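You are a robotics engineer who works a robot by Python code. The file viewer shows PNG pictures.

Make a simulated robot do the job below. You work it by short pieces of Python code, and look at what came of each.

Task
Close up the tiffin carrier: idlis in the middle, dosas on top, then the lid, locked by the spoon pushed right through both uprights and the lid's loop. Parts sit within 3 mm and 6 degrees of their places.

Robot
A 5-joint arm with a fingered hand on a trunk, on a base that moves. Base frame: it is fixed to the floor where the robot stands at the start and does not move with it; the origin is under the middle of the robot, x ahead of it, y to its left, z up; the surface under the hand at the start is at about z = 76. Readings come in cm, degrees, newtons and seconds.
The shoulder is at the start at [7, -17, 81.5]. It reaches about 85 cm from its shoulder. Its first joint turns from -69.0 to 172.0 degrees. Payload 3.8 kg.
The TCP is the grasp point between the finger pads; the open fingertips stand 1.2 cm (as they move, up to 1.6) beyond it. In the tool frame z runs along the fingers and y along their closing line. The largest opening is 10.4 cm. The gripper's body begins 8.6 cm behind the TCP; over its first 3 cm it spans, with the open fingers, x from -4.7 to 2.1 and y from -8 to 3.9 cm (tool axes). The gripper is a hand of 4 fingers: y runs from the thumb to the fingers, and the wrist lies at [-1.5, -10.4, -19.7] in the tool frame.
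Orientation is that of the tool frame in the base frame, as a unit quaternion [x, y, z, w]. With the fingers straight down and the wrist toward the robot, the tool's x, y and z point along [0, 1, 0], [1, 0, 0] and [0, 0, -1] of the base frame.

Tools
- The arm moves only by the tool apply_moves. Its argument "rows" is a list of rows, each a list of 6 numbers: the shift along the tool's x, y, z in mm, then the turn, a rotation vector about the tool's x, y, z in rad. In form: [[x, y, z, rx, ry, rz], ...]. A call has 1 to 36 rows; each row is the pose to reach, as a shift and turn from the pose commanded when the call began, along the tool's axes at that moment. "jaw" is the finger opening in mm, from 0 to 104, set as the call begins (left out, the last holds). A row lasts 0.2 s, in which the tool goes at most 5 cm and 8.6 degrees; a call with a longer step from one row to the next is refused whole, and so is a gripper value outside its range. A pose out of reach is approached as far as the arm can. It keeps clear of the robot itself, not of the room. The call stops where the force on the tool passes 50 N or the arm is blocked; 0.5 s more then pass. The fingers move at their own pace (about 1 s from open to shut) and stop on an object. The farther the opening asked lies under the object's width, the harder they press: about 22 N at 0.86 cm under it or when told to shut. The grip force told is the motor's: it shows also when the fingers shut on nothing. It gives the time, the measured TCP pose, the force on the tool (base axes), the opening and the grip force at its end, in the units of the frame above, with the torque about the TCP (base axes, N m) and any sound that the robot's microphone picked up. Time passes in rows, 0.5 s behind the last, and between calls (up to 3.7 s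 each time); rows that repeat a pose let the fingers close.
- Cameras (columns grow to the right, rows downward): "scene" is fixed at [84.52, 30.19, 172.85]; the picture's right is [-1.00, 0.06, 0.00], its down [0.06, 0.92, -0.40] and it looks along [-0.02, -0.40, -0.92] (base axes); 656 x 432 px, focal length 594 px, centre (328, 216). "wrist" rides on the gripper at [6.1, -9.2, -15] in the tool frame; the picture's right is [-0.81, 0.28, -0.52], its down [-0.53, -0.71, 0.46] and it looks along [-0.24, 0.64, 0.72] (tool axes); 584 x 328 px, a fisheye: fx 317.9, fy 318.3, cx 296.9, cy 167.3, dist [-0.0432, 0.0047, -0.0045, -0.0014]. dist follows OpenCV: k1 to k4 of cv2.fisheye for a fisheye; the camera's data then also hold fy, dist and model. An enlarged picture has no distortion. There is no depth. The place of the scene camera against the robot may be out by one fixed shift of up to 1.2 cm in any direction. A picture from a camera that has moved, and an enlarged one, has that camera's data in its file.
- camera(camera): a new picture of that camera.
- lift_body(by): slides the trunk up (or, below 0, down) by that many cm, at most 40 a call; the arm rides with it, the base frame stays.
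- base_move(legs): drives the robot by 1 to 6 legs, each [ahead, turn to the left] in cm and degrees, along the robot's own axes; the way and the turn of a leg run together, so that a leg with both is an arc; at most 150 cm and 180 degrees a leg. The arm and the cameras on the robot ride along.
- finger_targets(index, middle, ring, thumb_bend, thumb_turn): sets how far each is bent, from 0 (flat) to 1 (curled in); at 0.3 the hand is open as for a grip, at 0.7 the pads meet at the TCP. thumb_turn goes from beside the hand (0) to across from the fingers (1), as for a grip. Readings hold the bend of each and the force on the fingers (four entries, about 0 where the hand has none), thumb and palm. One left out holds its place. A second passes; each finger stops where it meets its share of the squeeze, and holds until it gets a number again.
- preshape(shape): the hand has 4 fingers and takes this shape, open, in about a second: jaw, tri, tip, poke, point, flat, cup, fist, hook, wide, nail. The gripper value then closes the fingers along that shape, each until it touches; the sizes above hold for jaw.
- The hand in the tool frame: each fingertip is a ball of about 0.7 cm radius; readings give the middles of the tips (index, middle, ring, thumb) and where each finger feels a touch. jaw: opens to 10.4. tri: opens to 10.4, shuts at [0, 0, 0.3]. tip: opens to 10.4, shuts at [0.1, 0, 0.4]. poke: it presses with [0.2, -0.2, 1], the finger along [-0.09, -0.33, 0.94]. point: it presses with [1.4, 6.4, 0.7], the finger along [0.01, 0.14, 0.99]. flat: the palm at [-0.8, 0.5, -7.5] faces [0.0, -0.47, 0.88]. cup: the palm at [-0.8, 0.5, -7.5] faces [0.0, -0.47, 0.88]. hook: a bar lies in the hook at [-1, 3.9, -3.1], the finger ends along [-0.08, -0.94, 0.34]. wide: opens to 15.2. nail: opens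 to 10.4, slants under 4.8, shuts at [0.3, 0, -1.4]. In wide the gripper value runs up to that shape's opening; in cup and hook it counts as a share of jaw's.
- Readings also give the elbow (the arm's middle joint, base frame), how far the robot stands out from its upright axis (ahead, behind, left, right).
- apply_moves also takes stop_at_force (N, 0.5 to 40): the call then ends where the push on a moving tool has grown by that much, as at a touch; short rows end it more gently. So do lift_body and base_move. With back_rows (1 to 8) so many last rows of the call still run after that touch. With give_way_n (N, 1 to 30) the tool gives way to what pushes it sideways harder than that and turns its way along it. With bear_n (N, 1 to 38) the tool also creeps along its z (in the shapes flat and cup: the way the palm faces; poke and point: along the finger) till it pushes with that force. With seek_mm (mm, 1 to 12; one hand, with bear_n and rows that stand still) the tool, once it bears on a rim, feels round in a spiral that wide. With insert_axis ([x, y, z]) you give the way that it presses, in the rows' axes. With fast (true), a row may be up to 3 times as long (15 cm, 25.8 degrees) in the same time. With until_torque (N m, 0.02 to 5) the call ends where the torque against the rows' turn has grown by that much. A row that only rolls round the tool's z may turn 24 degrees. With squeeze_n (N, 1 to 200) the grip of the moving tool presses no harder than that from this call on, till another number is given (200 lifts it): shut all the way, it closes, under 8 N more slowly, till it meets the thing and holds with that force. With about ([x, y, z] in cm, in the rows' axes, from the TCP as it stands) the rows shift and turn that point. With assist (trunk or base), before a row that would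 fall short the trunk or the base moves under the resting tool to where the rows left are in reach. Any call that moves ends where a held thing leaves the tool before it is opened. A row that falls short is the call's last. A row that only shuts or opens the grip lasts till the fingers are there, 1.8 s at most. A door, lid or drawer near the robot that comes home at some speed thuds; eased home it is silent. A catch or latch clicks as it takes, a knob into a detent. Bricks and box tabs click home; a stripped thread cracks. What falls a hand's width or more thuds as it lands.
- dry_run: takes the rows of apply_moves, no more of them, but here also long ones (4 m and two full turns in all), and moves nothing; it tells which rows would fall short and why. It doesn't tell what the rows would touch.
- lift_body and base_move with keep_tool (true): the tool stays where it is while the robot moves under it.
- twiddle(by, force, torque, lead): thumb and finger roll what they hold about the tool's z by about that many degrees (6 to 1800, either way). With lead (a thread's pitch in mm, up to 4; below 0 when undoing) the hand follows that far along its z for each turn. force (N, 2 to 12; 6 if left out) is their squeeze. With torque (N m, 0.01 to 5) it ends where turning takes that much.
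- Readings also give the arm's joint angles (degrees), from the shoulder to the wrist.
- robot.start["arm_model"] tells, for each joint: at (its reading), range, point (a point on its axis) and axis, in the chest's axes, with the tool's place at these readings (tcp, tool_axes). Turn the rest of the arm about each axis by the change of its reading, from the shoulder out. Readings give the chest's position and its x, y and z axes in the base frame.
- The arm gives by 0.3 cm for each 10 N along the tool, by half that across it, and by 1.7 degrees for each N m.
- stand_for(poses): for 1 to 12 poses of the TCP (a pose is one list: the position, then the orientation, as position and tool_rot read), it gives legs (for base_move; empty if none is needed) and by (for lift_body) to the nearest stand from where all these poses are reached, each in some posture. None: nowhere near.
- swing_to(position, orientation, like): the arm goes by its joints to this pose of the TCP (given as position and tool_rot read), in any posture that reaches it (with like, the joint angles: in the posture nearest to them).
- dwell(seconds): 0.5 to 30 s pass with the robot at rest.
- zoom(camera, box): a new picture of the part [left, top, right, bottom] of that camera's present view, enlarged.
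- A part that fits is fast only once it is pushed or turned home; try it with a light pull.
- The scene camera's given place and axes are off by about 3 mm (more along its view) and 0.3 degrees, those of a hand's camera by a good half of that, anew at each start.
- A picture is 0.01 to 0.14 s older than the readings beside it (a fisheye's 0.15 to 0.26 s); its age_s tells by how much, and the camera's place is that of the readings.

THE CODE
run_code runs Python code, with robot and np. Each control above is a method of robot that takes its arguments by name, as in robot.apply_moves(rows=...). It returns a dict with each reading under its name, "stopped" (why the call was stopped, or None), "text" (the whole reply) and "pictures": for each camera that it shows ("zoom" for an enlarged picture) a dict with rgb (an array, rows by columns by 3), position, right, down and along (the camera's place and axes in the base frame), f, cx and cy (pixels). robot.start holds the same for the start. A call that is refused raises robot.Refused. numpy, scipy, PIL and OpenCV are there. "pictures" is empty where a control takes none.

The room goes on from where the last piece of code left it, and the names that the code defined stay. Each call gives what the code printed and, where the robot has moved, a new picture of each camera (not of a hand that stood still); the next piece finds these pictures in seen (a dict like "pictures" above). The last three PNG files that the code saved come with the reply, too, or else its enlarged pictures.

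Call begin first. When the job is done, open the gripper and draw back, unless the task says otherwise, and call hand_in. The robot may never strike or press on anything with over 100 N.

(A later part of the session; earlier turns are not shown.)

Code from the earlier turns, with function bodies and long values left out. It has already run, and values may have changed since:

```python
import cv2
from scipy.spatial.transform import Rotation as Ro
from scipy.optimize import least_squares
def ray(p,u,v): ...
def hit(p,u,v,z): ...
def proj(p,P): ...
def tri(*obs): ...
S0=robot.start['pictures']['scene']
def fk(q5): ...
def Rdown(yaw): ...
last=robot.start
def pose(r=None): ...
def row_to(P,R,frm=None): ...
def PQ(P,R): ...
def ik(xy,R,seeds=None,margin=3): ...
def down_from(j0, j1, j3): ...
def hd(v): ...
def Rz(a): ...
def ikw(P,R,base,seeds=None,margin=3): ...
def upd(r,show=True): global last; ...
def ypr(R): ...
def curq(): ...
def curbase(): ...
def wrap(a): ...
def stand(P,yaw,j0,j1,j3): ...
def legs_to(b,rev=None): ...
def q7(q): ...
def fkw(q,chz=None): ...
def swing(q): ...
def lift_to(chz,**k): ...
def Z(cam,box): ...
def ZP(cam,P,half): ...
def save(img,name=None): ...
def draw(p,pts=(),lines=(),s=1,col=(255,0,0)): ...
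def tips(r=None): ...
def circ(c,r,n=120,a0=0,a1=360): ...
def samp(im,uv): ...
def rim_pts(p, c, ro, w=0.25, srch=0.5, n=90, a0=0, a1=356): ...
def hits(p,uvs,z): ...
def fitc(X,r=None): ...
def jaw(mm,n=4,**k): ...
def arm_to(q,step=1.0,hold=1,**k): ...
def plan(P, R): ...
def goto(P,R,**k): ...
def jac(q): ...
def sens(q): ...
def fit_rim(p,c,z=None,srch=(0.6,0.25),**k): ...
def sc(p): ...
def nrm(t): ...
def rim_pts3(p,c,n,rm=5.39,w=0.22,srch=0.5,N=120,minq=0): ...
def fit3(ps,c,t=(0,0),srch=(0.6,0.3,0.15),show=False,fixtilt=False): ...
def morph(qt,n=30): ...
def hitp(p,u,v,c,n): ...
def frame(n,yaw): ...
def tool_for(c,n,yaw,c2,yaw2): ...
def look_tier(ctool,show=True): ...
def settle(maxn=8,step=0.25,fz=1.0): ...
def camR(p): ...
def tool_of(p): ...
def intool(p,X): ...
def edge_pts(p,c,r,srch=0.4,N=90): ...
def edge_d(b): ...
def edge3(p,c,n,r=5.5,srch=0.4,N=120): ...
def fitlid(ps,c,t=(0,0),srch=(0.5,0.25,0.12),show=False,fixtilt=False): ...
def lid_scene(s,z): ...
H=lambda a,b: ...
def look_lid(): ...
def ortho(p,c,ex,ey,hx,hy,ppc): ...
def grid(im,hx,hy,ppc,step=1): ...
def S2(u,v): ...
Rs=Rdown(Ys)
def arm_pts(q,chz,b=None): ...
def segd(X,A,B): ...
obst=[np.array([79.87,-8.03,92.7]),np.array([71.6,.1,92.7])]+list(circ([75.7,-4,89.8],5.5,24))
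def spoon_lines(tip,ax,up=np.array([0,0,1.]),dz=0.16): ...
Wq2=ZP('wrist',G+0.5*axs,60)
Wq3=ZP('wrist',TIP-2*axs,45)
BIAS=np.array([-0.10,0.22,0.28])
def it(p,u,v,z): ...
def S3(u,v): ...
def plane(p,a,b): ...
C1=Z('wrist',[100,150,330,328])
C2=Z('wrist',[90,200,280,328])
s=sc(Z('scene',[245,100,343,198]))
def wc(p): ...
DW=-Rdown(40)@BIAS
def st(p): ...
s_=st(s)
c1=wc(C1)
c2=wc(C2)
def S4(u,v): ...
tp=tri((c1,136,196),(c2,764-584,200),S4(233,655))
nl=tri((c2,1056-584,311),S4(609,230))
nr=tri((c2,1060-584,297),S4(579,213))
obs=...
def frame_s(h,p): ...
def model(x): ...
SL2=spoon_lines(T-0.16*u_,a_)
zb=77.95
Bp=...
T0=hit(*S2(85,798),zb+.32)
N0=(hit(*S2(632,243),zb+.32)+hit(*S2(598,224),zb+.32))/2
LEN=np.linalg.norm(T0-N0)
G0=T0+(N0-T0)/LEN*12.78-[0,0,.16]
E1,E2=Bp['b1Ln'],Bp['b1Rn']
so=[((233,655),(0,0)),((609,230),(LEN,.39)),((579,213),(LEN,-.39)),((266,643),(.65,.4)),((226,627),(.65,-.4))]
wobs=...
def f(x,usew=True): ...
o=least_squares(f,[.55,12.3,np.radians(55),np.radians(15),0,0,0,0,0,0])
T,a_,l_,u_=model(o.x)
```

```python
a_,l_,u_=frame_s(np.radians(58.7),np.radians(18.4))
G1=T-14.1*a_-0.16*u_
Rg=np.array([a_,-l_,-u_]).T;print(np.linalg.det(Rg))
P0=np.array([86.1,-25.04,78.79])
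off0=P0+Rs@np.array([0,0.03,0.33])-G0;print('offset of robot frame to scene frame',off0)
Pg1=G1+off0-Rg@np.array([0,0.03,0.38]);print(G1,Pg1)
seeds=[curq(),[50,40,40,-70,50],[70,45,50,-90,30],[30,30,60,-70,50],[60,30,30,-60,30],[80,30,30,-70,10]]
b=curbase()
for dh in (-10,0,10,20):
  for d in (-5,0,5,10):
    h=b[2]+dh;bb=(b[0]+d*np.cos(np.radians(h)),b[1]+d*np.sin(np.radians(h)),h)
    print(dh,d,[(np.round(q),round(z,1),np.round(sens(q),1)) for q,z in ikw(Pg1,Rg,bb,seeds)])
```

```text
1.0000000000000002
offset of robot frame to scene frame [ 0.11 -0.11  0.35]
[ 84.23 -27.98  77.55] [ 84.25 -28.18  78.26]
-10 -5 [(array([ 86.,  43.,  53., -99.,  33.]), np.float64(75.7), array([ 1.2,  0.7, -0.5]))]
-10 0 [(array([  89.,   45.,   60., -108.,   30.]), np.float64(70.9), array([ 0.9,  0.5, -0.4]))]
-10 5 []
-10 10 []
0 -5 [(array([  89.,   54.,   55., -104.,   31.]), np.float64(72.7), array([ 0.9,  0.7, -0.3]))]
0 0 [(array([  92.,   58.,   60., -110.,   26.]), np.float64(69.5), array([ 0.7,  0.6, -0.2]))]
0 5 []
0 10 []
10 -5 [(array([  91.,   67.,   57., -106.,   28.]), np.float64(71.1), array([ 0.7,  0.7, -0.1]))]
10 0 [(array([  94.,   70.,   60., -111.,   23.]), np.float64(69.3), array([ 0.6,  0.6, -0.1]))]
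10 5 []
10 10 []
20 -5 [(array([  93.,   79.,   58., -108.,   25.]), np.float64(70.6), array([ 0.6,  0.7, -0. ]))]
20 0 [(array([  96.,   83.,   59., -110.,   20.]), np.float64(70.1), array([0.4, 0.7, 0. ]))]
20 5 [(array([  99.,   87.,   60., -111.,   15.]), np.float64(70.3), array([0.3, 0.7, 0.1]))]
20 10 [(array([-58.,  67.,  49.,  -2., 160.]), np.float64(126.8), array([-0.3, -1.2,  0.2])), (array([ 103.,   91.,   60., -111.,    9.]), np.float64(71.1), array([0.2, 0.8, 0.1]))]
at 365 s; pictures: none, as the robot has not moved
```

```python
def orient_sols(j0,j1,j3,zt):
    # all (j5,j6) for which the world's up, in tool axes, equals zt
    out=[];ar=np.array([0,0.6017,0.7987]);ar/=np.linalg.norm(ar);tz=ar@zt
    a0=fk([j0,j1,j3,0,0])[1]@ar;a1=fk([j0,j1,j3,90,0])[1]@ar;A=np.hypot(a0[2],a1[2])
    if A<abs(tz): return out
    ph=np.arctan2(a1[2],a0[2])
    for sg in (1,-1):
        j5=wrap(np.degrees(ph+sg*np.arccos(tz/A)))
        if abs(j5)>110: continue
        Rr=fk([j0,j1,j3,j5,0])[1];a=Rr@ar;z=Rr@zt;z=z-a*(a@z);d=np.array([0,0,1.])-a*a[2]
        j6=np.degrees(np.arctan2(np.cross(z,d)@a,z@d));out.append(np.array([j0,j1,j3,j5,j6]))
    return out
def stands(P,R,grid):
    res=[]
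    for j0,j1,j3 in grid:
        for q in orient_sols(j0,j1,j3,R[2]):
            Pc,Rq,_=fk(q);D=R@Rq.T;h=hd(D[:,0]);b=np.array(P)-Rz(h)@Pc
            res.append((q,(b[0],b[1],h),b[2]))
    return res
def clear(q,b,cz):
    W,Pw,Rw=arm_pts(q,cz,b)
    return min(segd(X,A,B) for X in obst for A,B in [(W[0],W[1]),(W[1],W[2]),(W[2],W[3])]),W[1]
import itertools
for lean in (18.4,9,0):
    a2,l2,u2=frame_s(np.radians(58.7),np.radians(lean));R2=np.array([a2,-l2,-u2]).T
    print('lean',lean)
    for q,b,cz in stands(Pg1,R2,itertools.product((20,30,40,50,60),(25,32,40,48),(20,35,55))):
        sn=np.abs(sens(q)).max();e=edge_d(b)[0]
        if e<-38 and sn<2.6 and cz<136 and -40<b[1]<20: print('  ',np.round(q),np.round(b,1),'chz',round(cz),'edge',round(e),'sens',round(sn,1),'clear',round(clear(q,b,cz)[0]))
```

```text
lean 18.4
   [ 20.  25.  55. -43.  66.] [ 11.5 -19.2  30.7] chz 133 edge -44 sens 1.5 clear 21
   [ 20.  32.  55. -49.  79.] [  7.6 -30.   45.3] chz 130 edge -54 sens 0.9 clear 21
   [ 30.  25.  35. -32.  63.] [  8.3 -19.1  31.7] chz 134 edge -46 sens 1.3 clear 21
   [ 30.  25.  55. -52.  63.] [  6.5 -23.4  31.7] chz 126 edge -50 sens 1.7 clear 21
   [ 30.  32.  35. -38.  74.] [  4.4 -28.9  45.7] chz 131 edge -56 sens 0.9 clear 21
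   [ 30.  32.  55. -58.  74.] [  4.  -34.1  45.7] chz 123 edge -59 sens 1.5 clear 21
   [ 40.  25.  20. -26.  59.] [  5.9 -19.1  31.5] chz 133 edge -48 sens 0.9 clear 21
   [ 40.  25.  35. -41.  59.] [  3.3 -22.   31.5] chz 127 edge -52 sens 1.6 clear 21
   [ 40.  32.  20. -31.  67.] [  2.3 -27.5  44.4] chz 130 edge -56 sens 0.8 clear 21
   [ 40.  32.  35. -46.  67.] [  0.5 -31.2  44.4] chz 124 edge -60 sens 1.5 clear 21
   [ 50.  25.  20. -35.  54.] [  1.2 -20.4  30.2] chz 125 edge -52 sens 1.3 clear 21
   [ 50.  32.  20. -38.  60.] [ -1.5 -28.   41.9] chz 123 edge -60 sens 1.4 clear 21
   [ 50.  40.  20. -44.  68.] [ -3.2 -38.7  56. ] chz 119 edge -68 sens 1.7 clear 21
   [ 60.  25.  20. -43.  48.] [ -2.1 -19.6  28. ] chz 116 edge -54 sens 2.2 clear 21
   [ 60.  32.  20. -46.  53.] [ -4.3 -26.   38.5] chz 114 edge -60 sens 2.5 clear 21
lean 9
   [ 20.  32.  55. -54.  69.] [  9.4 -21.4  40. ] chz 131 edge -47 sens 1.2 clear 19
   [ 30.  25.  55. -55.  51.] [  9.5 -11.9  23.9] chz 127 edge -41 sens 2.1 clear 19
   [ 30.  32.  35. -42.  63.] [  6.5 -18.9  39.3] chz 132 edge -48 sens 1.1 clear 19
   [ 30.  32.  55. -62.  63.] [  5.5 -24.   39.3] chz 124 edge -52 sens 1.9 clear 19
   [ 30.  40.  20. -39.  80.] [  4.7 -35.3  62.5] chz 133 edge -60 sens 0.9 clear 19
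   [ 40.  25.  35. -44.  47.] [ 6.7 -9.5 23.2] chz 128 edge -41 sens 1.9 clear 19
   [ 40.  32.  20. -34.  56.] [  4.6 -16.1  37.1] chz 131 edge -47 sens 1.0 clear 19
   [ 40.  32.  35. -49.  56.] [  2.5 -19.6  37.1] chz 125 edge -51 sens 1.8 clear 19
   [ 40.  40.  20. -43.  68.] [  0.9 -31.4  55.3] chz 127 edge -60 sens 1.2 clear 19
   [ 40.  40.  35. -58.  68.] [  0.1 -35.7  55.3] chz 121 edge -63 sens 2.2 clear 19
   [ 50.  25.  20. -38.  41.] [ 5.  -7.  21.3] chz 126 edge -41 sens 1.3 clear 19
   [ 50.  32.  20. -42.  48.] [  1.  -15.   33.7] chz 124 edge -49 sens 1.5 clear 19
   [ 50.  40.  20. -47.  57.] [ -2.2 -26.6  48.8] chz 120 edge -59 sens 1.8 clear 19
   [ 60.  25.  20. -46.  35.] [ 2.1 -5.1 18.5] chz 117 edge -42 sens 2.6 clear 19
lean 0
   [ 30.  32.  55. -63.  50.] [ 8.5 -9.7 29.3] chz 124 edge -40 sens 2.2 clear 17
   [ 30.  40.  20. -41.  68.] [  5.8 -22.8  54.3] chz 134 edge -51 sens 1.0 clear 17
   [ 30.  40.  35. -56.  68.] [  4.3 -27.9  54.3] chz 129 edge -55 sens 1.5 clear 17
   [ 40.  40.  20. -44.  55.] [  2.7 -16.7  45.7] chz 128 edge -49 sens 1.3 clear 17
   [ 40.  40.  35. -59.  55.] [  1.2 -20.8  45.7] chz 122 edge -53 sens 2.2 clear 17
   [ 50.  40.  20. -49.  43.] [  0.6 -10.6  38.5] chz 121 edge -46 sens 2.1 clear 17
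   [ 50.  48.  20. -56.  53.] [ -2.6 -25.3  55.3] chz 117 edge -59 sens 2.6 clear 17
at 365 s; pictures: none, as the robot has not moved
```

```python
q,b,cz=stands(Pg1,Rg,[(35,30,35)])[0];print(q,b,cz,sens(q))
lift_to(148)
lg=legs_to(b,True);print(lg)
upd(robot.base_move(legs=lg[:1]))
lg=legs_to(b,True);upd(robot.base_move(legs=lg[1:2]))
upd(robot.base_move(legs=[[0,float(b[2]-curbase()[2])]]))
sol=ikw(Pg1,Rg,curbase(),[q]);print(sol)
arm_to(sol[0][0],step=1.5)
goto(Pg1+[0,0,10],Rg)
print(pose()[1].T@Rg)
```

```text
[  35.     30.     35.   -107.77  170.05] (np.float64(100.67163796114207), np.float64(-90.87273648260494), np.float64(158.30985959594736)) 128.62008996557466 (np.float64(-0.14024801360282352), np.float64(2.3340734744678926), np.float64(-0.12690828336727403))
t 366.4 P [86.03, -25.19, 101.25] yaw/tilt [-42.2  -0.1  -0.3] F [-0.2, 0.7, 0.3] q [35.0, 42.6, 31.9, -58.9, 66.5] base [4.83, -12.89, 47.5] chz 148.08 gap 2.87 grip 0.1  
[[0, 93.73756278446967], [-123.42503650487988, 0], [0, 17.44070366137842]]
t 370.9 P [10.47, 68.98, 101.2] yaw/tilt [52.6 -0.  -0.1] F [-0.5, 0.2, 0.0] q [35.0, 42.6, 31.9, -58.9, 66.5] base [4.91, -13.17, 141.7] chz 147.97 gap 2.87 grip 0.1  
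t 377.2 P [106.93, -7.02, 101.14] yaw/tilt [52.6 -0.1 -0.2] F [0.3, -0.3, 0.3] q [35.0, 42.6, 31.9, -58.9, 66.5] base [101.16, -88.77, 141.9] chz 148.01 gap 2.87 grip 0.1  
t 378.9 P [83.09, -8.93, 101.17] yaw/tilt [69.3 -0.1 -0.3] F [0.4, -0.6, 0.3] q [34.9, 42.6, 31.9, -58.9, 66.5] base [101.49, -89.12, 158.9] chz 147.93 gap 2.88 grip 0.0  
[]
Traceback (most recent call last):
  File "code78", line 9, in <module>
    arm_to(sol[0][0],step=1.5)
           ~~~^^^
IndexError: list index out of range
at 379 s; pictures: scene, wrist
```

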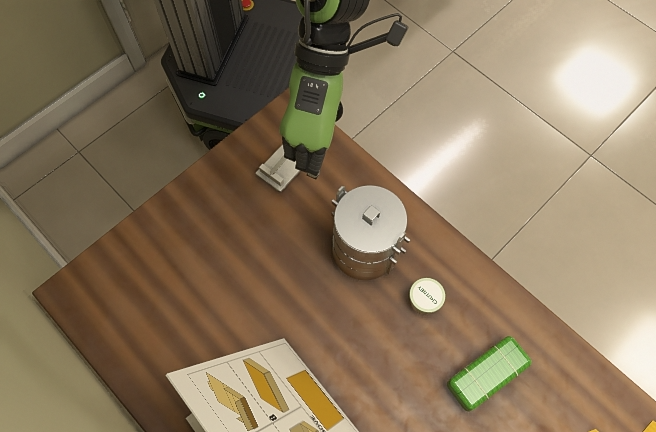

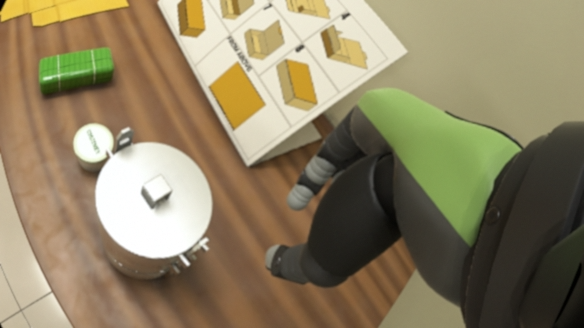

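```python
sN=robot.camera(camera='scene')['pictures']['scene']
def shift(a,b,box):
    x0,y0,x1,y1=box;g=lambda im:cv2.cvtColor(im[y0:y1,x0:x1],cv2.COLOR_RGB2GRAY).astype(np.float32)
    return np.round(cv2.phaseCorrelate(g(a),g(b))[0],2)
for n,box in dict(card=(160,335,360,431),chutney=(402,272,452,320),green=(440,330,540,415),table_corner=(20,270,70,320)).items(): print(n,shift(S0['rgb'],sN['rgb'],box))
cands=[c for c in stands(Pg1,Rg,[(35,30,35)]) if abs(c[0][4])<120];q,b,cz=cands[0];print(q,b,cz,sens(q))
assert np.hypot(b[0]-3.5,b[1]+27)<6
lg=legs_to((20,-51,155),False);print(lg)
upd(robot.base_move(legs=lg[:2]))
lg=legs_to(b,False);print(lg);upd(robot.base_move(legs=lg[:1]))
lg=legs_to(b,False);upd(robot.base_move(legs=lg[1:2]))
upd(robot.base_move(legs=[[0,float(b[2]-curbase()[2])]]))
sol=ikw(Pg1,Rg,curbase(),[q]);print(sol)
```

```text
card [0.01 0.01]
chutney [-0.   -0.01]
green [ 0.02 -0.02]
table_corner [-0.1  -0.02]
[ 35.    30.    35.   -40.13  67.84] (np.float64(3.17600176273875), np.float64(-27.324435333371298), np.float64(41.19645753419544)) 128.62231786534682 (np.float64(-1.1815379469167384), np.float64(0.17557973306306907), np.float64(1.0351648249126209))
[[0, -3.5133362819835554], [89.85122481079486, 0], [0, -0.08634899006642627]]
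t 384.2 P [3.9, 29.73, 101.12] yaw/tilt [66.6 -0.1 -0.1] F [1.4, -0.7, 0.4] q [35.0, 42.6, 31.7, -58.8, 66.4] base [18.37, -51.08, 155.9] chz 148.08 gap 2.88 grip 0.0  
[[0, -33.20590664446729], [28.262036881610115, 0], [0, -81.49319918208133]]
t 386.4 P [50.69, 24.37, 101.19] yaw/tilt [33.3 -0.2 -0.3] F [-0.9, -0.3, -0.2] q [35.0, 42.6, 31.8, -58.8, 66.4] base [18.14, -50.86, 122.7] chz 147.91 gap 2.88 grip 0.1  
t 389.0 P [34.85, 49.01, 101.24] yaw/tilt [33.4 -0.1 -0.2] F [0.5, -1.0, -0.3] q [35.1, 42.6, 31.7, -58.7, 66.4] base [2.76, -26.5, 122.5] chz 148.04 gap 2.88 grip 0.1  
t 393.1 P [81.23, -50.13, 101.19] yaw/tilt [-50.3   0.1  -0.2] F [-0.7, -0.2, -0.1] q [35.2, 42.6, 31.4, -58.5, 66.3] base [2.66, -26.61, 38.9] chz 148.04 gap 2.88 grip 0.1  
[(array([ 37.58,  28.95,  34.74, -41.22,  64.95]), np.float64(127.18625721804605))]
at 393 s; pictures: scene, wrist
```

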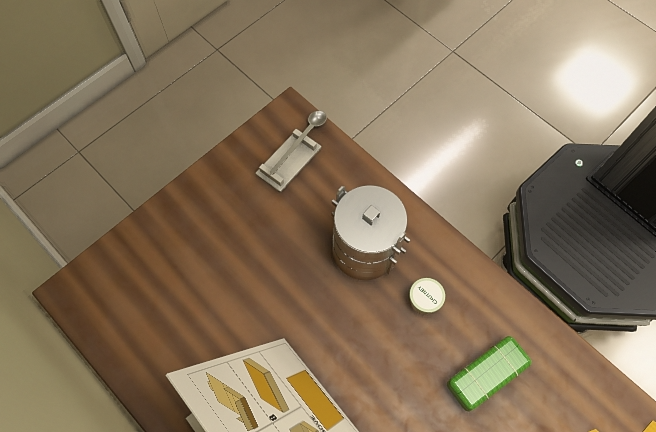

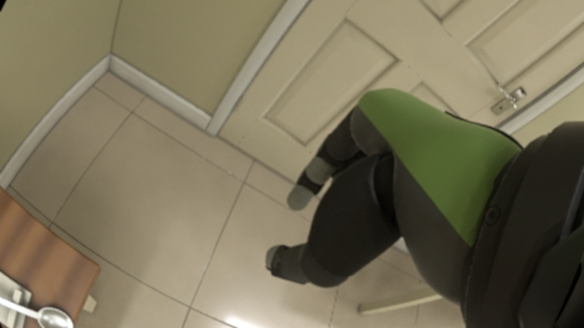

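```python
arm_to(sol[0][0],step=1.5)
goto(Pg1+[0,0,8],Rg)
print(np.degrees(Ro.from_matrix(Rg.T@pose()[1]).as_rotvec()))
D1=ZP('wrist',T-9*a_,110)
upd(robot.lift_body(by=-4.5,stop_at_force=3))
D2=ZP('wrist',G1+1.5*a_,70);D3=ZP('wrist',T-2*a_,50)
s=sc(Z('scene',[245,100,343,198]))
SL2=spoon_lines(T-0.16*u_,a_)
bars=[np.array([Bp[k] for k in (f'b{i}Lf',f'b{i}Ln',f'b{i}Rn',f'b{i}Rf',f'b{i}Lf')]) for i in (1,2)]
save(np.hstack([draw(D1,lines=[SL2]+bars),draw(D3,lines=[SL2]+bars)]));save(np.hstack([D2['rgb'],draw(D2,lines=[SL2]+bars,pts=tips())]));save(draw(s,lines=[SL2]+bars,pts=tips(),s=2)[:,220:1100])
```

```text
t 397.4 P [84.37, -28.32, 98.97] yaw/tilt [-31.5   0.4  18.7] F [0.1, -0.7, 0.4] q [38.6, 28.9, 32.8, -40.2, 64.8] base [2.66, -26.62, 39.0] chz 148.04 gap 2.88 grip 0.1  
  goto dq [-0.98  0.07  2.55 -1.67  0.16] dtrunk -13.08
t 398.2 P [84.4, -28.02, 99.28] yaw/tilt [-30.9   0.   18.1] F [0.0, -0.1, 0.3] q [37.7, 28.9, 35.4, -42.0, 64.5] base [2.66, -26.62, 39.0] chz 148.05 gap 2.88 grip 0.1  
t 400.3 P [84.37, -28.05, 86.46] yaw/tilt [-31.   -0.1  18.2] F [-0.3, 0.1, 0.6] q [37.7, 28.9, 35.5, -42.0, 64.5] base [2.66, -26.62, 39.0] chz 135.1 gap 2.88 grip 0.2  
[-0.01 -0.21 -0.3 ]
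t 403.7 P [84.5, -27.9, 81.88] yaw/tilt [-30.9   0.   18.1] F [0.1, 0.5, 0.3] q [37.6, 28.9, 35.3, -41.9, 64.5] base [2.66, -26.62, 39.0] chz 130.55 gap 2.88 grip 0.0
at 404 s; pictures: scene, wrist, v054.png, v055.png, v056.png
```

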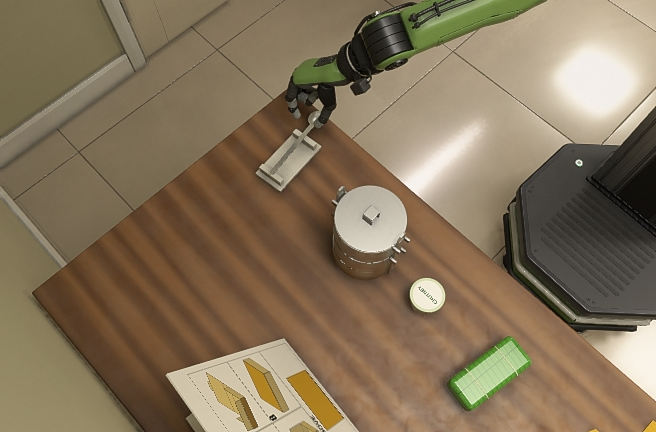

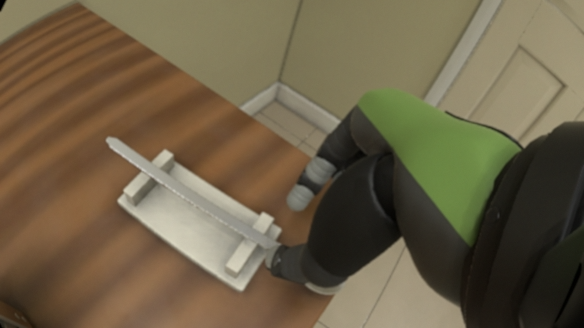

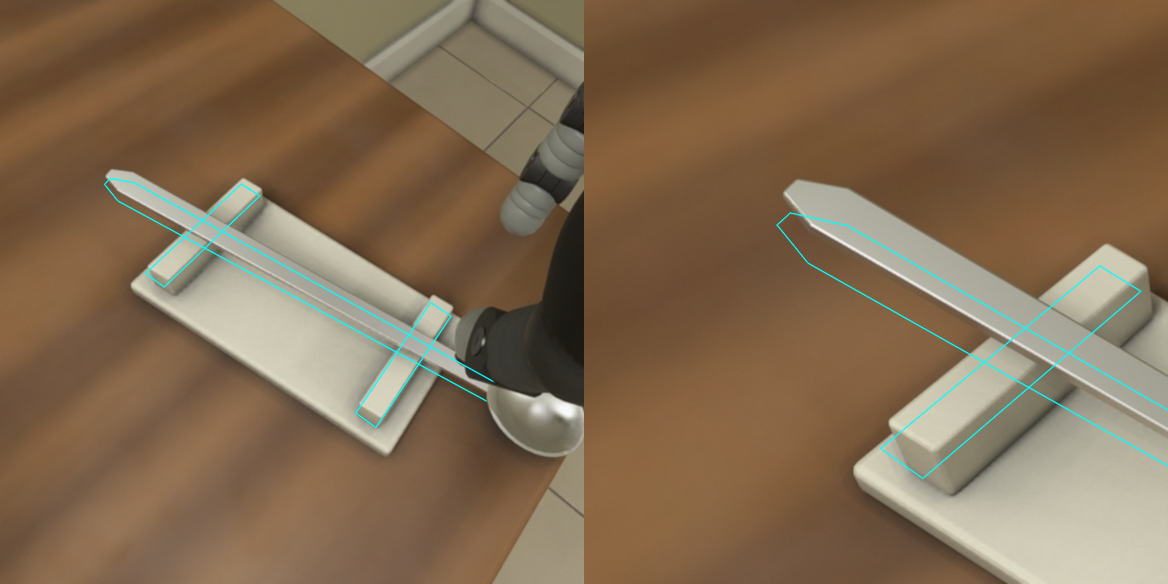

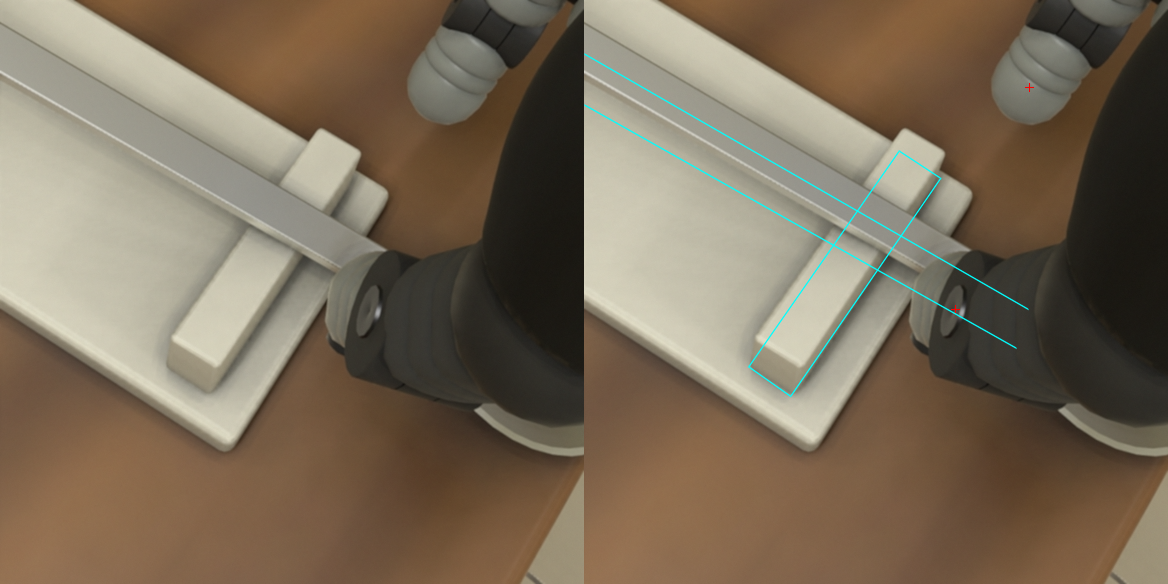

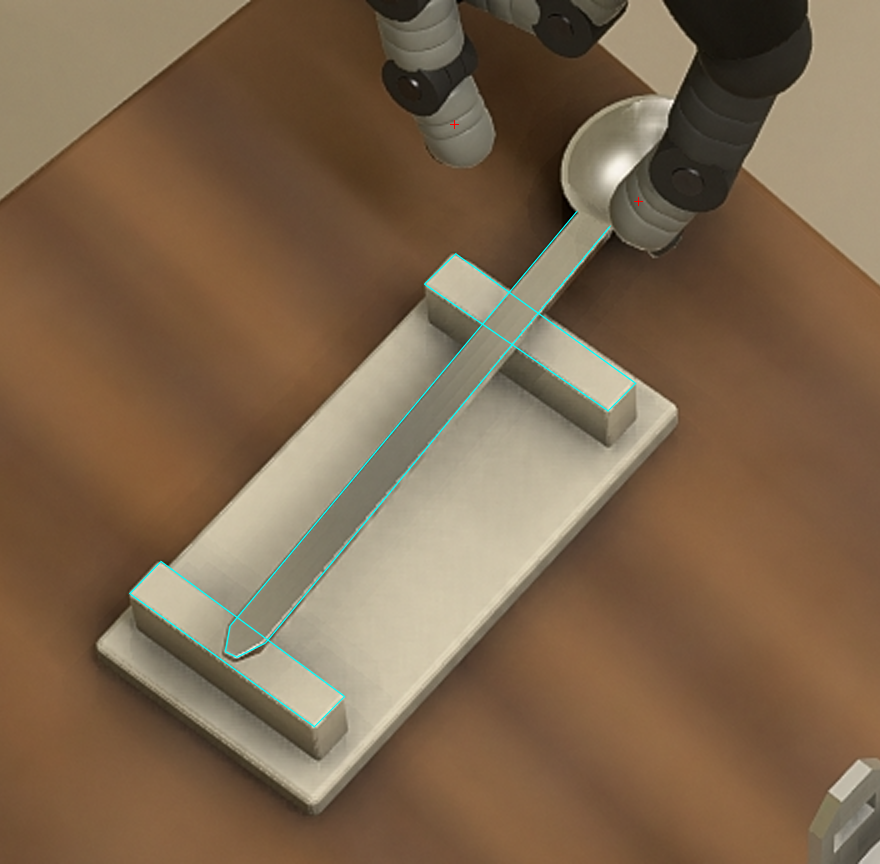

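```python
def pnp_t(obs,prior=0.02):
    def f(o_):
        r=[]
        for p,uv,X in obs:
            o,dd=ray(p,*uv);r+=list(np.cross(X-o-o_,dd))
        return r+list(o_*prior)
    o=least_squares(f,[0,0,0]);return o.x,round(float(np.abs(o.fun).max()),3)
obs=[(D2,(171,339),Bp['b1Lf']),(D2,(217,367),Bp['b1Ln']),(D2,(320,127),Bp['b1Rf']),(D2,(361,153),Bp['b1Rn']),
     (D3,(889-584,423),Bp['b2Lf']),(D3,(932-584,452),Bp['b2Ln']),(D3,(1106-584,243),Bp['b2Rf']),(D3,(1147-584,266),Bp['b2Rn'])]
offn,e=pnp_t(obs);print('now',offn,e)
PIN=np.array([0.0,0.03,0.36])
def pinch_scene(p,off):
    P,R=tool_of(p);return P+off+R@(PIN+BIAS)
pn=pinch_scene(D2,offn);print('pinch now',pn,'wanted',G1,'move (tool)',pose()[1].T@(G1-pn),'world',G1-pn)
print('spoon tip seen',np.cross(T-ray(D3,791-584,186)[0]-offn,ray(D3,791-584,186)[1]))
obs1=[(Wq2,(445,184),Bp['b1Rf']),(Wq2,(492,212),Bp['b1Rn']),(Wq2,(345,474),Bp['b1Lf']),(Wq3,(793-584,219),T0),(Wq3,(993-584,551),Bp['b2Lf'])]
off1,e=pnp_t(obs1);p1=pinch_scene(Wq2,off1);print('first hover',off1,e,p1,'after -2.65:',p1[2]-2.66,'handle centre',G0)
```

```text
now [-0.38  0.14 -0.23] 0.059
pinch now [ 84.35 -27.83  80.91] wanted [ 84.23 -27.98  77.55] move (tool) [-1.23 -0.02  3.13] world [-0.12 -0.16 -3.36]
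spoon tip seen [ 0.03 -0.03  0.02]
first hover [-0.05  0.26 -0.01] 0.069 [ 86.09 -24.86  80.68] after -2.65: 78.01634283745213 handle centre [ 86.01 -24.95  78.11]
at 404 s; pictures: none, as the robot has not moved
```

```python
def wmove(d,n=2,**k):
    R=pose()[1];v=R.T@np.array(d)*10
    return upd(robot.apply_moves(rows=[[float(v[0]),float(v[1]),float(v[2]),0,0,0]]*n,**k))
wmove([-0.10,-0.14,0])
jaw(22,3)
upd(robot.lift_body(by=-3.2,stop_at_force=3))
D4=ZP('wrist',G1+1.5*a_,70);D5=ZP('wrist',T-2*a_+[0,0,-1],55)
save(np.hstack([D4['rgb'],D5['rgb']]))
s=sc(ZP('scene',G1,25));save(draw(s,lines=[SL2]+bars,pts=[t-off0 for t in tips()],s=2))
for p in (D4,D5):
    pp=dict(p);pp['position']=np.array(p['position'])+offn;print({k:np.round(proj(pp,v)[0]).tolist() for k,v in Bp.items()})
```

```text
t 404.4 P [84.31, -28.1, 81.76] yaw/tilt [-30.9   0.   18.1] F [1.4, -0.8, -0.2] q [37.3, 28.9, 35.7, -42.0, 64.7] base [2.66, -26.62, 39.0] chz 130.56 gap 2.88 grip 0.1  
t 405.5 P [84.31, -28.08, 81.78] yaw/tilt [-30.9  -0.1  18.1] F [0.3, 0.8, 0.6] q [37.3, 28.9, 35.7, -42.0, 64.7] base [2.66, -26.62, 39.0] chz 130.56 gap 2.33 grip 0.0  
   tips [[-0.06, 1.81, 0.44], [-0.93, -0.42, -4.75], [-2.51, -0.64, -5.53], [-0.01, -1.84, 0.3]] ff [0.0, 0.1, 0.0, 0.1, 0.0, 0.0] bend [0.62, 0.93, 0.95, 0.61, 1.0]
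t 408.0 P [84.3, -28.07, 78.62] yaw/tilt [-30.9  -0.1  18.2] F [-0.6, 0.8, 0.3] q [37.0, 29.0, 36.1, -42.1, 64.9] base [2.66, -26.62, 39.0] chz 127.41 gap 2.33 grip 0.0  
{'b1Lf': [144.0, 355.0], 'b1Ln': [194.0, 390.0], 'b1Rf': [320.0, 120.0], 'b1Rn': [369.0, 152.0], 'b2Lf': [-374.0, 26.0], 'b2Ln': [-329.0, 57.0], 'b2Rf': [-132.0, -147.0], 'b2Rn': [-89.0, -121.0]}
{'b1Lf': [762.0, 694.0], 'b1Ln': [806.0, 724.0], 'b1Rf': [915.0, 490.0], 'b1Rn': [958.0, 517.0], 'b2Lf': [310.0, 407.0], 'b2Ln': [349.0, 435.0], 'b2Rf': [521.0, 257.0], 'b2Rn': [559.0, 280.0]}
at 408 s; pictures: scene, wrist, v057.png, v058.png
```

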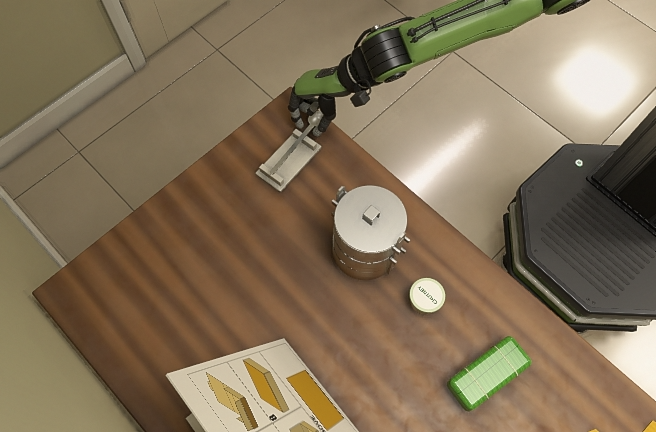

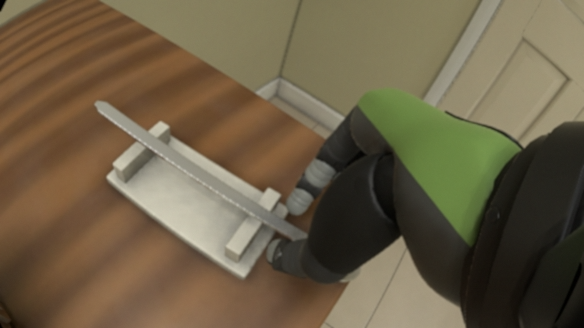

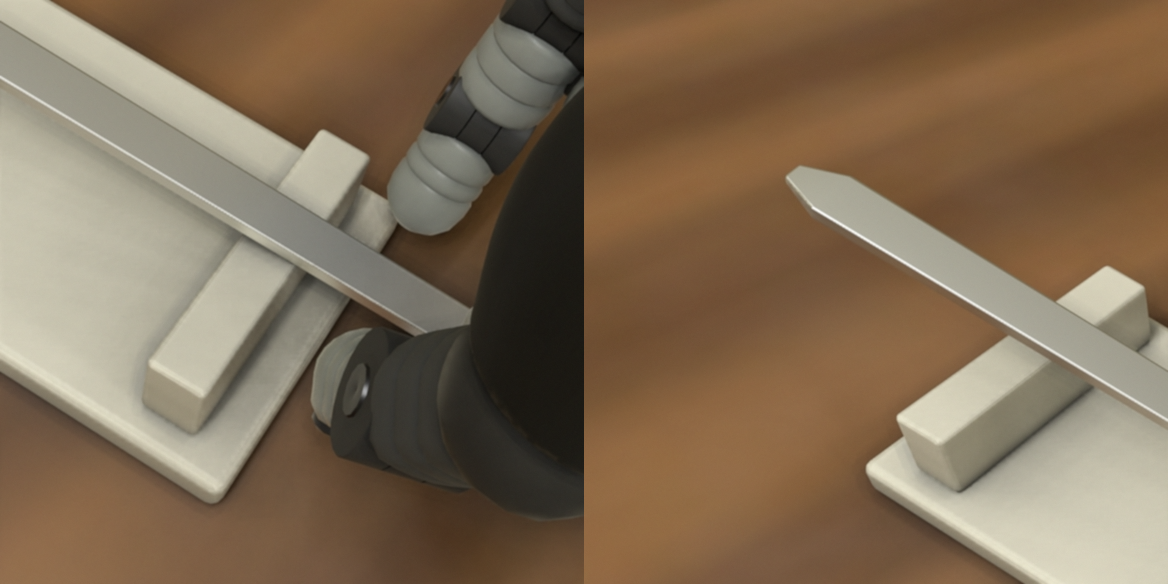

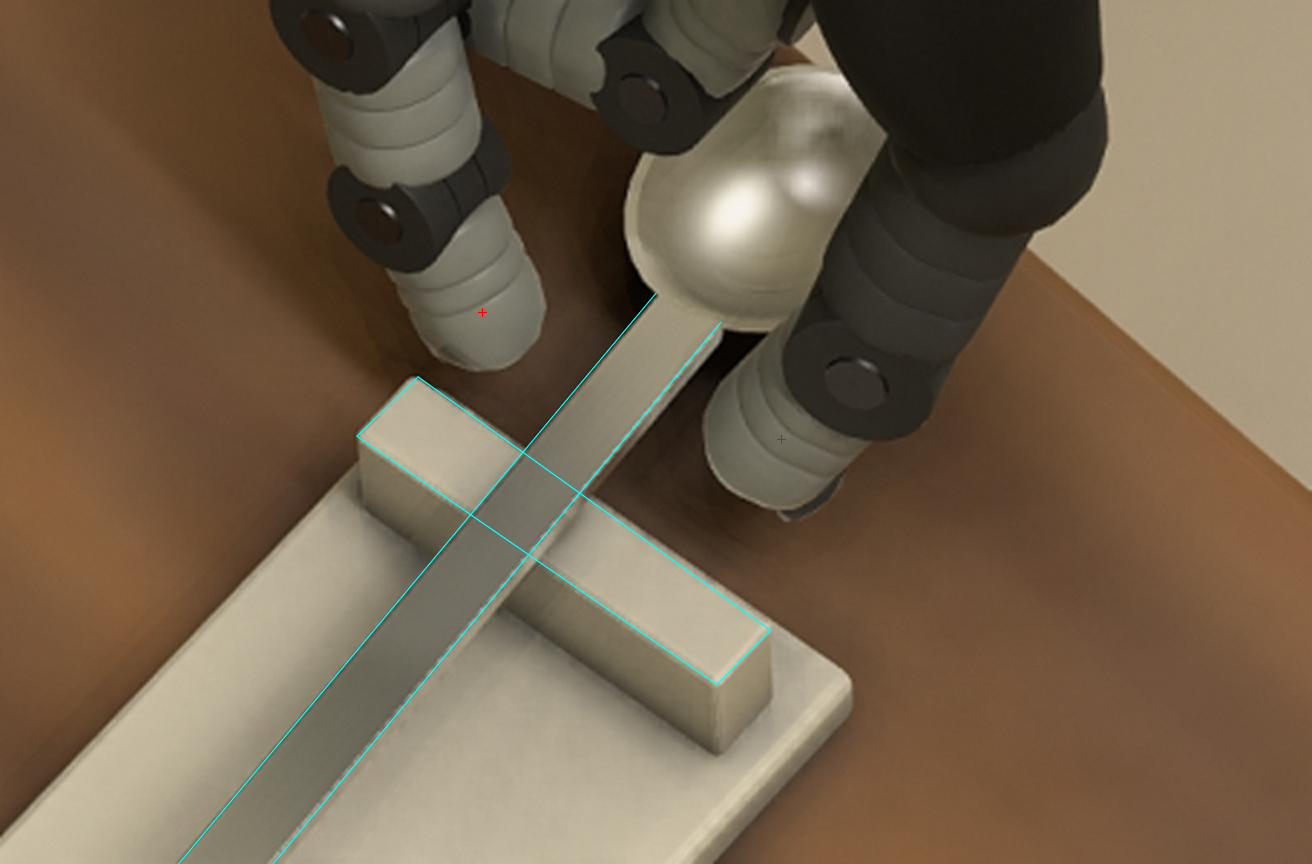

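```python
obs=[(D4,(148,364),Bp['b1Lf']),(D4,(202,398),Bp['b1Ln']),(D4,(322,128),Bp['b1Rf']),(D4,(369,159),Bp['b1Rn']),
     (D5,(897-584,418),Bp['b2Lf']),(D5,(940-584,446),Bp['b2Ln']),(D5,(1106-584,265),Bp['b2Rf']),(D5,(1144-584,287),Bp['b2Rn'])]
offn,e=pnp_t(obs);print('now',offn,e)
pn=pinch_scene(D4,offn);print('pinch now',pn,'wanted',G1,'move (tool)',pose()[1].T@(G1-pn))
pp=dict(D4);pp['position']=np.array(D4['position'])+offn
X,e=tri((pp,428,195),(s,484/2,310/2));print('index ball',X,e,'rel. to handle (tool axes)',Rg.T@(X-G1),'reading',last['fingertips'][0])
X,e=tri((pp,358,378),(s,776/2,441/2));print('thumb ball',X,e,'rel. to handle (tool axes)',Rg.T@(X-G1),'reading',last['fingertips'][3])
X,e=tri((pp,356,389),(s,856/2,383/2));print('thumb joint cap',X,e,Rg.T@(X-G1))
```

```text
now [-0.29  0.18 -0.09] 0.063
pinch now [ 84.31 -27.95  77.76] wanted [ 84.23 -27.98  77.55] move (tool) [-0.13 -0.06  0.18]
index ball [ 85.78 -28.81  77.91] [0.01, 0.01] rel. to handle (tool axes) [ 0.2   1.75 -0.31] reading [-0.06, 1.81, 0.44]
thumb ball [ 82.75 -26.87  78.15] [0.04, 0.04] rel. to handle (tool axes) [ 0.36 -1.85 -0.51] reading [-0.01, -1.84, 0.3]
thumb joint cap [ 81.88 -26.27  80.17] [0.01, 0.01] [ 1.06 -2.9  -2.4 ]
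at 408 s; pictures: none, as the robot has not moved
```

```python
Pnow,Rnow=pose()
Rg2=Rg@Ro.from_rotvec(np.radians([-5,0,0])).as_matrix()
pin=(np.array(last['position'])+tool_of(D4)[0])/2+Rnow@PIN+np.array([-0.10,-0.06,-0.2])
Pg2=pin-Rg2@PIN;print(Pg2,plan(Pg2,Rg2))
upd(robot.lift_body(by=3))
goto(Pg2+[0,0,3],Rg2)
print(np.degrees(Ro.from_matrix(Rg2.T@pose()[1]).as_rotvec()))
upd(robot.lift_body(by=float(Pg2[2]-last['position'][2]),stop_at_force=3))
D4=Z('wrist',[190,150,330,290]);D5=Z('wrist',[70,70,190,190])
save(np.hstack([D4['rgb'],D5['rgb']]))
s=sc(ZP('scene',G1,25));save(draw(s,lines=[SL2]+bars,pts=[t-off0 for t in tips()],s=2))
```

```text
[ 84.19 -28.13  78.35] (array([ 30.48,  33.41,  65.2 , -63.63,  68.46]), np.float64(116.64110657871501))
t 409.0 P [84.28, -28.13, 81.63] yaw/tilt [-30.9  -0.1  18.2] F [-0.9, -0.4, 0.0] q [36.8, 29.0, 36.7, -42.5, 64.9] base [2.66, -26.62, 39.0] chz 130.29 gap 2.33 grip 0.1  
  goto dq [ -6.15   4.41  28.94 -21.71   3.47] dtrunk -10.99
t 412.4 P [84.09, -28.21, 92.26] yaw/tilt [-32.8  -4.6  18.3] F [0.1, -0.7, -0.4] q [30.8, 33.4, 65.5, -64.4, 68.2] base [2.66, -26.62, 39.0] chz 130.29 gap 2.33 grip 0.0  
t 414.2 P [84.13, -28.14, 81.48] yaw/tilt [-32.9  -4.9  18.6] F [0.3, -0.3, 0.3] q [30.5, 33.5, 65.8, -64.1, 68.4] base [2.66, -26.62, 39.0] chz 119.43 gap 2.33 grip 0.0  
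[-0.17  0.13  0.01]
t 416.6 P [84.14, -28.22, 78.32] yaw/tilt [-32.8  -4.8  18.6] F [-0.1, 0.0, 0.6] q [30.4, 33.4, 65.5, -63.8, 68.5] base [2.66, -26.61, 39.0] chz 116.54 gap 2.33 grip 0.0
at 417 s; pictures: scene, wrist, v059.png, v060.png
```

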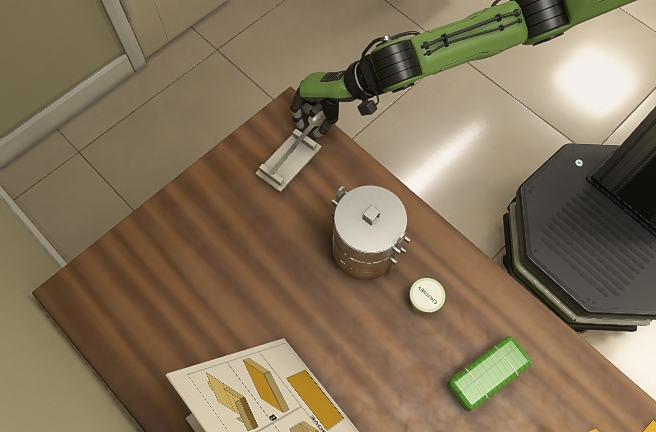

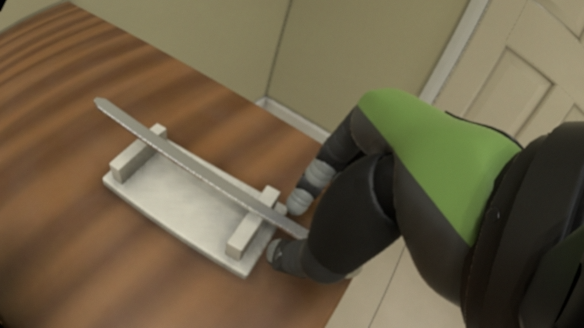

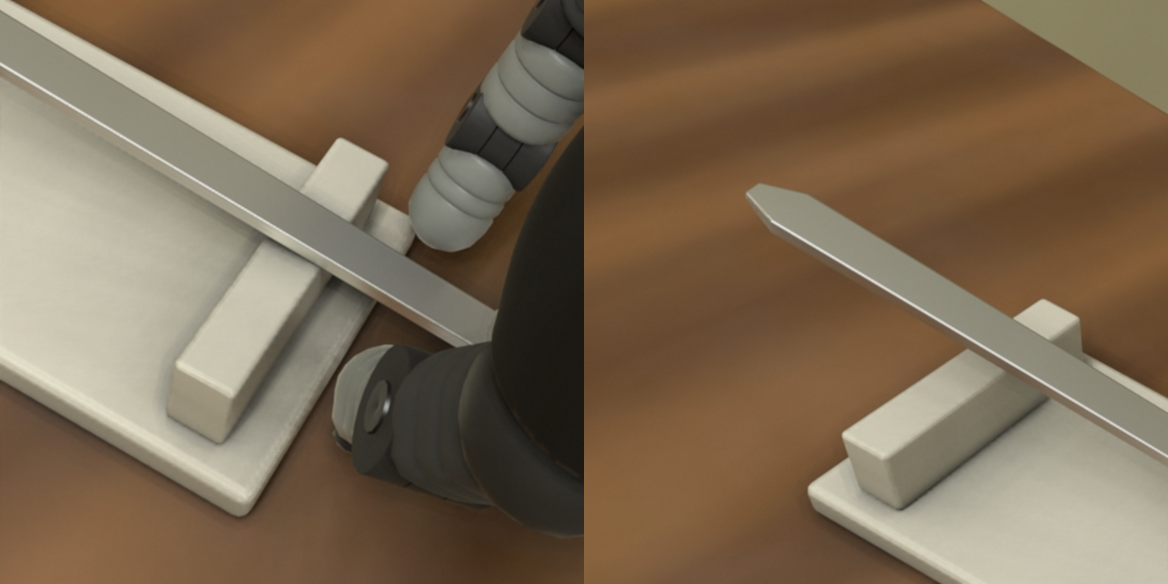

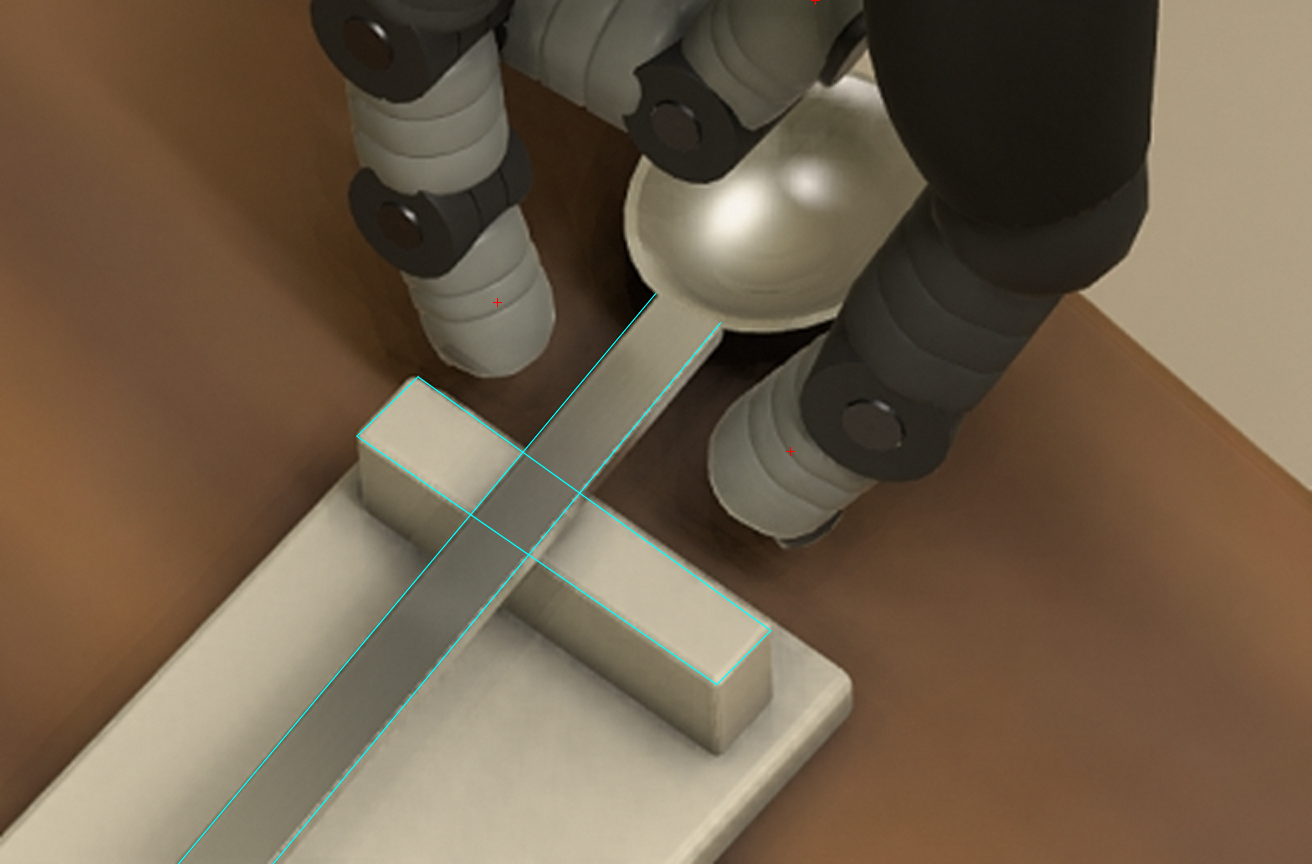

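```python
obs=[(D4,(175,364),Bp['b1Lf']),(D4,(232,399),Bp['b1Ln']),(D4,(340,137),Bp['b1Rf']),(D4,(388,164),Bp['b1Rn']),
     (D5,(843-584,435),Bp['b2Lf']),(D5,(885-584,461),Bp['b2Ln']),(D5,(1042-584,298),Bp['b2Rf']),(D5,(1079-584,318),Bp['b2Rn'])]
offn,e=pnp_t(obs);print('now',offn,e)
pn=pinch_scene(D4,offn);mv=Rg.T@(G1-pn);print('pinch now',pn,'wanted',G1,'move (spoon axes)',mv)
pp=dict(D4);pp['position']=np.array(D4['position'])+offn
X,e=tri((pp,449,212),(s,493/2,319/2));print('index ball',X,e,'rel. to handle',Rg.T@(X-G1),'reading',last['fingertips'][0])
def feel(n=5):
    D=[]
    for i in range(n):
        r=upd(robot.dwell(seconds=0.5),False);t=r.get('touch')
        if t and t[0] and t[3]: D.append(np.r_[t[0],t[3],r['fingertips'][0],r['fingertips'][3],r['finger forces'][0],r['finger forces'][4],r['mean force']])
    if not D: print('no double touch',last.get('touch'),last['fingertips'],last['finger forces']);return
    D=np.mean(D,0);print('touch idx',D[:3],'thumb',D[3:6],'| tips',D[6:9],D[9:12],'| f',D[12:14],'F',D[14:]);return D
if abs(mv[2])<0.15 and abs(mv[1])<0.2:
    jaw(14,3)
    jaw(0,8,squeeze_n=2);feel()
    D6=Z('wrist',[190,150,330,290]);D7=Z('wrist',[70,70,190,190]);save(np.hstack([D6['rgb'],D7['rgb']]))
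    s=sc(ZP('scene',G1,25));save(draw(s,lines=[SL2]+bars,s=2))
```

```text
now [-0.09  0.17 -0.22] 0.057
pinch now [ 84.23 -27.94  77.46] wanted [ 84.23 -27.98  77.55] move (spoon axes) [-0.01  0.02 -0.1 ]
index ball [ 85.69 -28.86  77.67] [0.01, 0.01] rel. to handle [ 0.05  1.7  -0.11] reading [-0.06, 1.81, 0.44]
t 418.9 P [84.15, -28.23, 78.29] yaw/tilt [-32.8  -4.8  18.6] F [0.5, 0.0, 0.0] q [30.4, 33.4, 65.5, -63.7, 68.5] base [2.66, -26.62, 39.0] chz 116.55 gap 1.14 grip 0.1 STOP: stopped in row 3: the held thing left the tool; the commanded pose is now the measured one
   tips [[0.02, 1.4, 0.4], [-0.93, -0.42, -4.75], [-2.51, -0.67, -5.56], [0.02, -1.55, 0.28]] ff [0.0, 0.0, 0.0, 0.0, 0.0, 0.0] bend [0.63, 0.93, 0.95, 0.65, 1.0]
t 421.1 P [84.14, -28.22, 78.29] yaw/tilt [-32.8  -4.8  18.6] F [0.1, 0.5, -0.1] q [30.4, 33.4, 65.5, -63.7, 68.5] base [2.66, -26.62, 39.0] chz 116.55 gap 0.01 grip 1.9  
   tips [[0.18, 0.82, 0.45], [-0.96, -0.38, -5.06], [-2.54, -0.72, -5.89], [0.06, -1.08, 0.36]] ff [2.2, 0.0, 0.0, 0.1, 2.2, 0.1] bend [0.66, 0.95, 0.97, 0.69, 1.0]
touch idx [0.1  0.31 0.42] thumb [ 0.1  -0.5   0.42] | tips [0.18 0.82 0.45] [ 0.07 -1.07  0.33] | f [2.3  2.34] F [ 0.   -0.03 -0.15]
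at 424 s; pictures: scene, wrist, v061.png, v062.png
```

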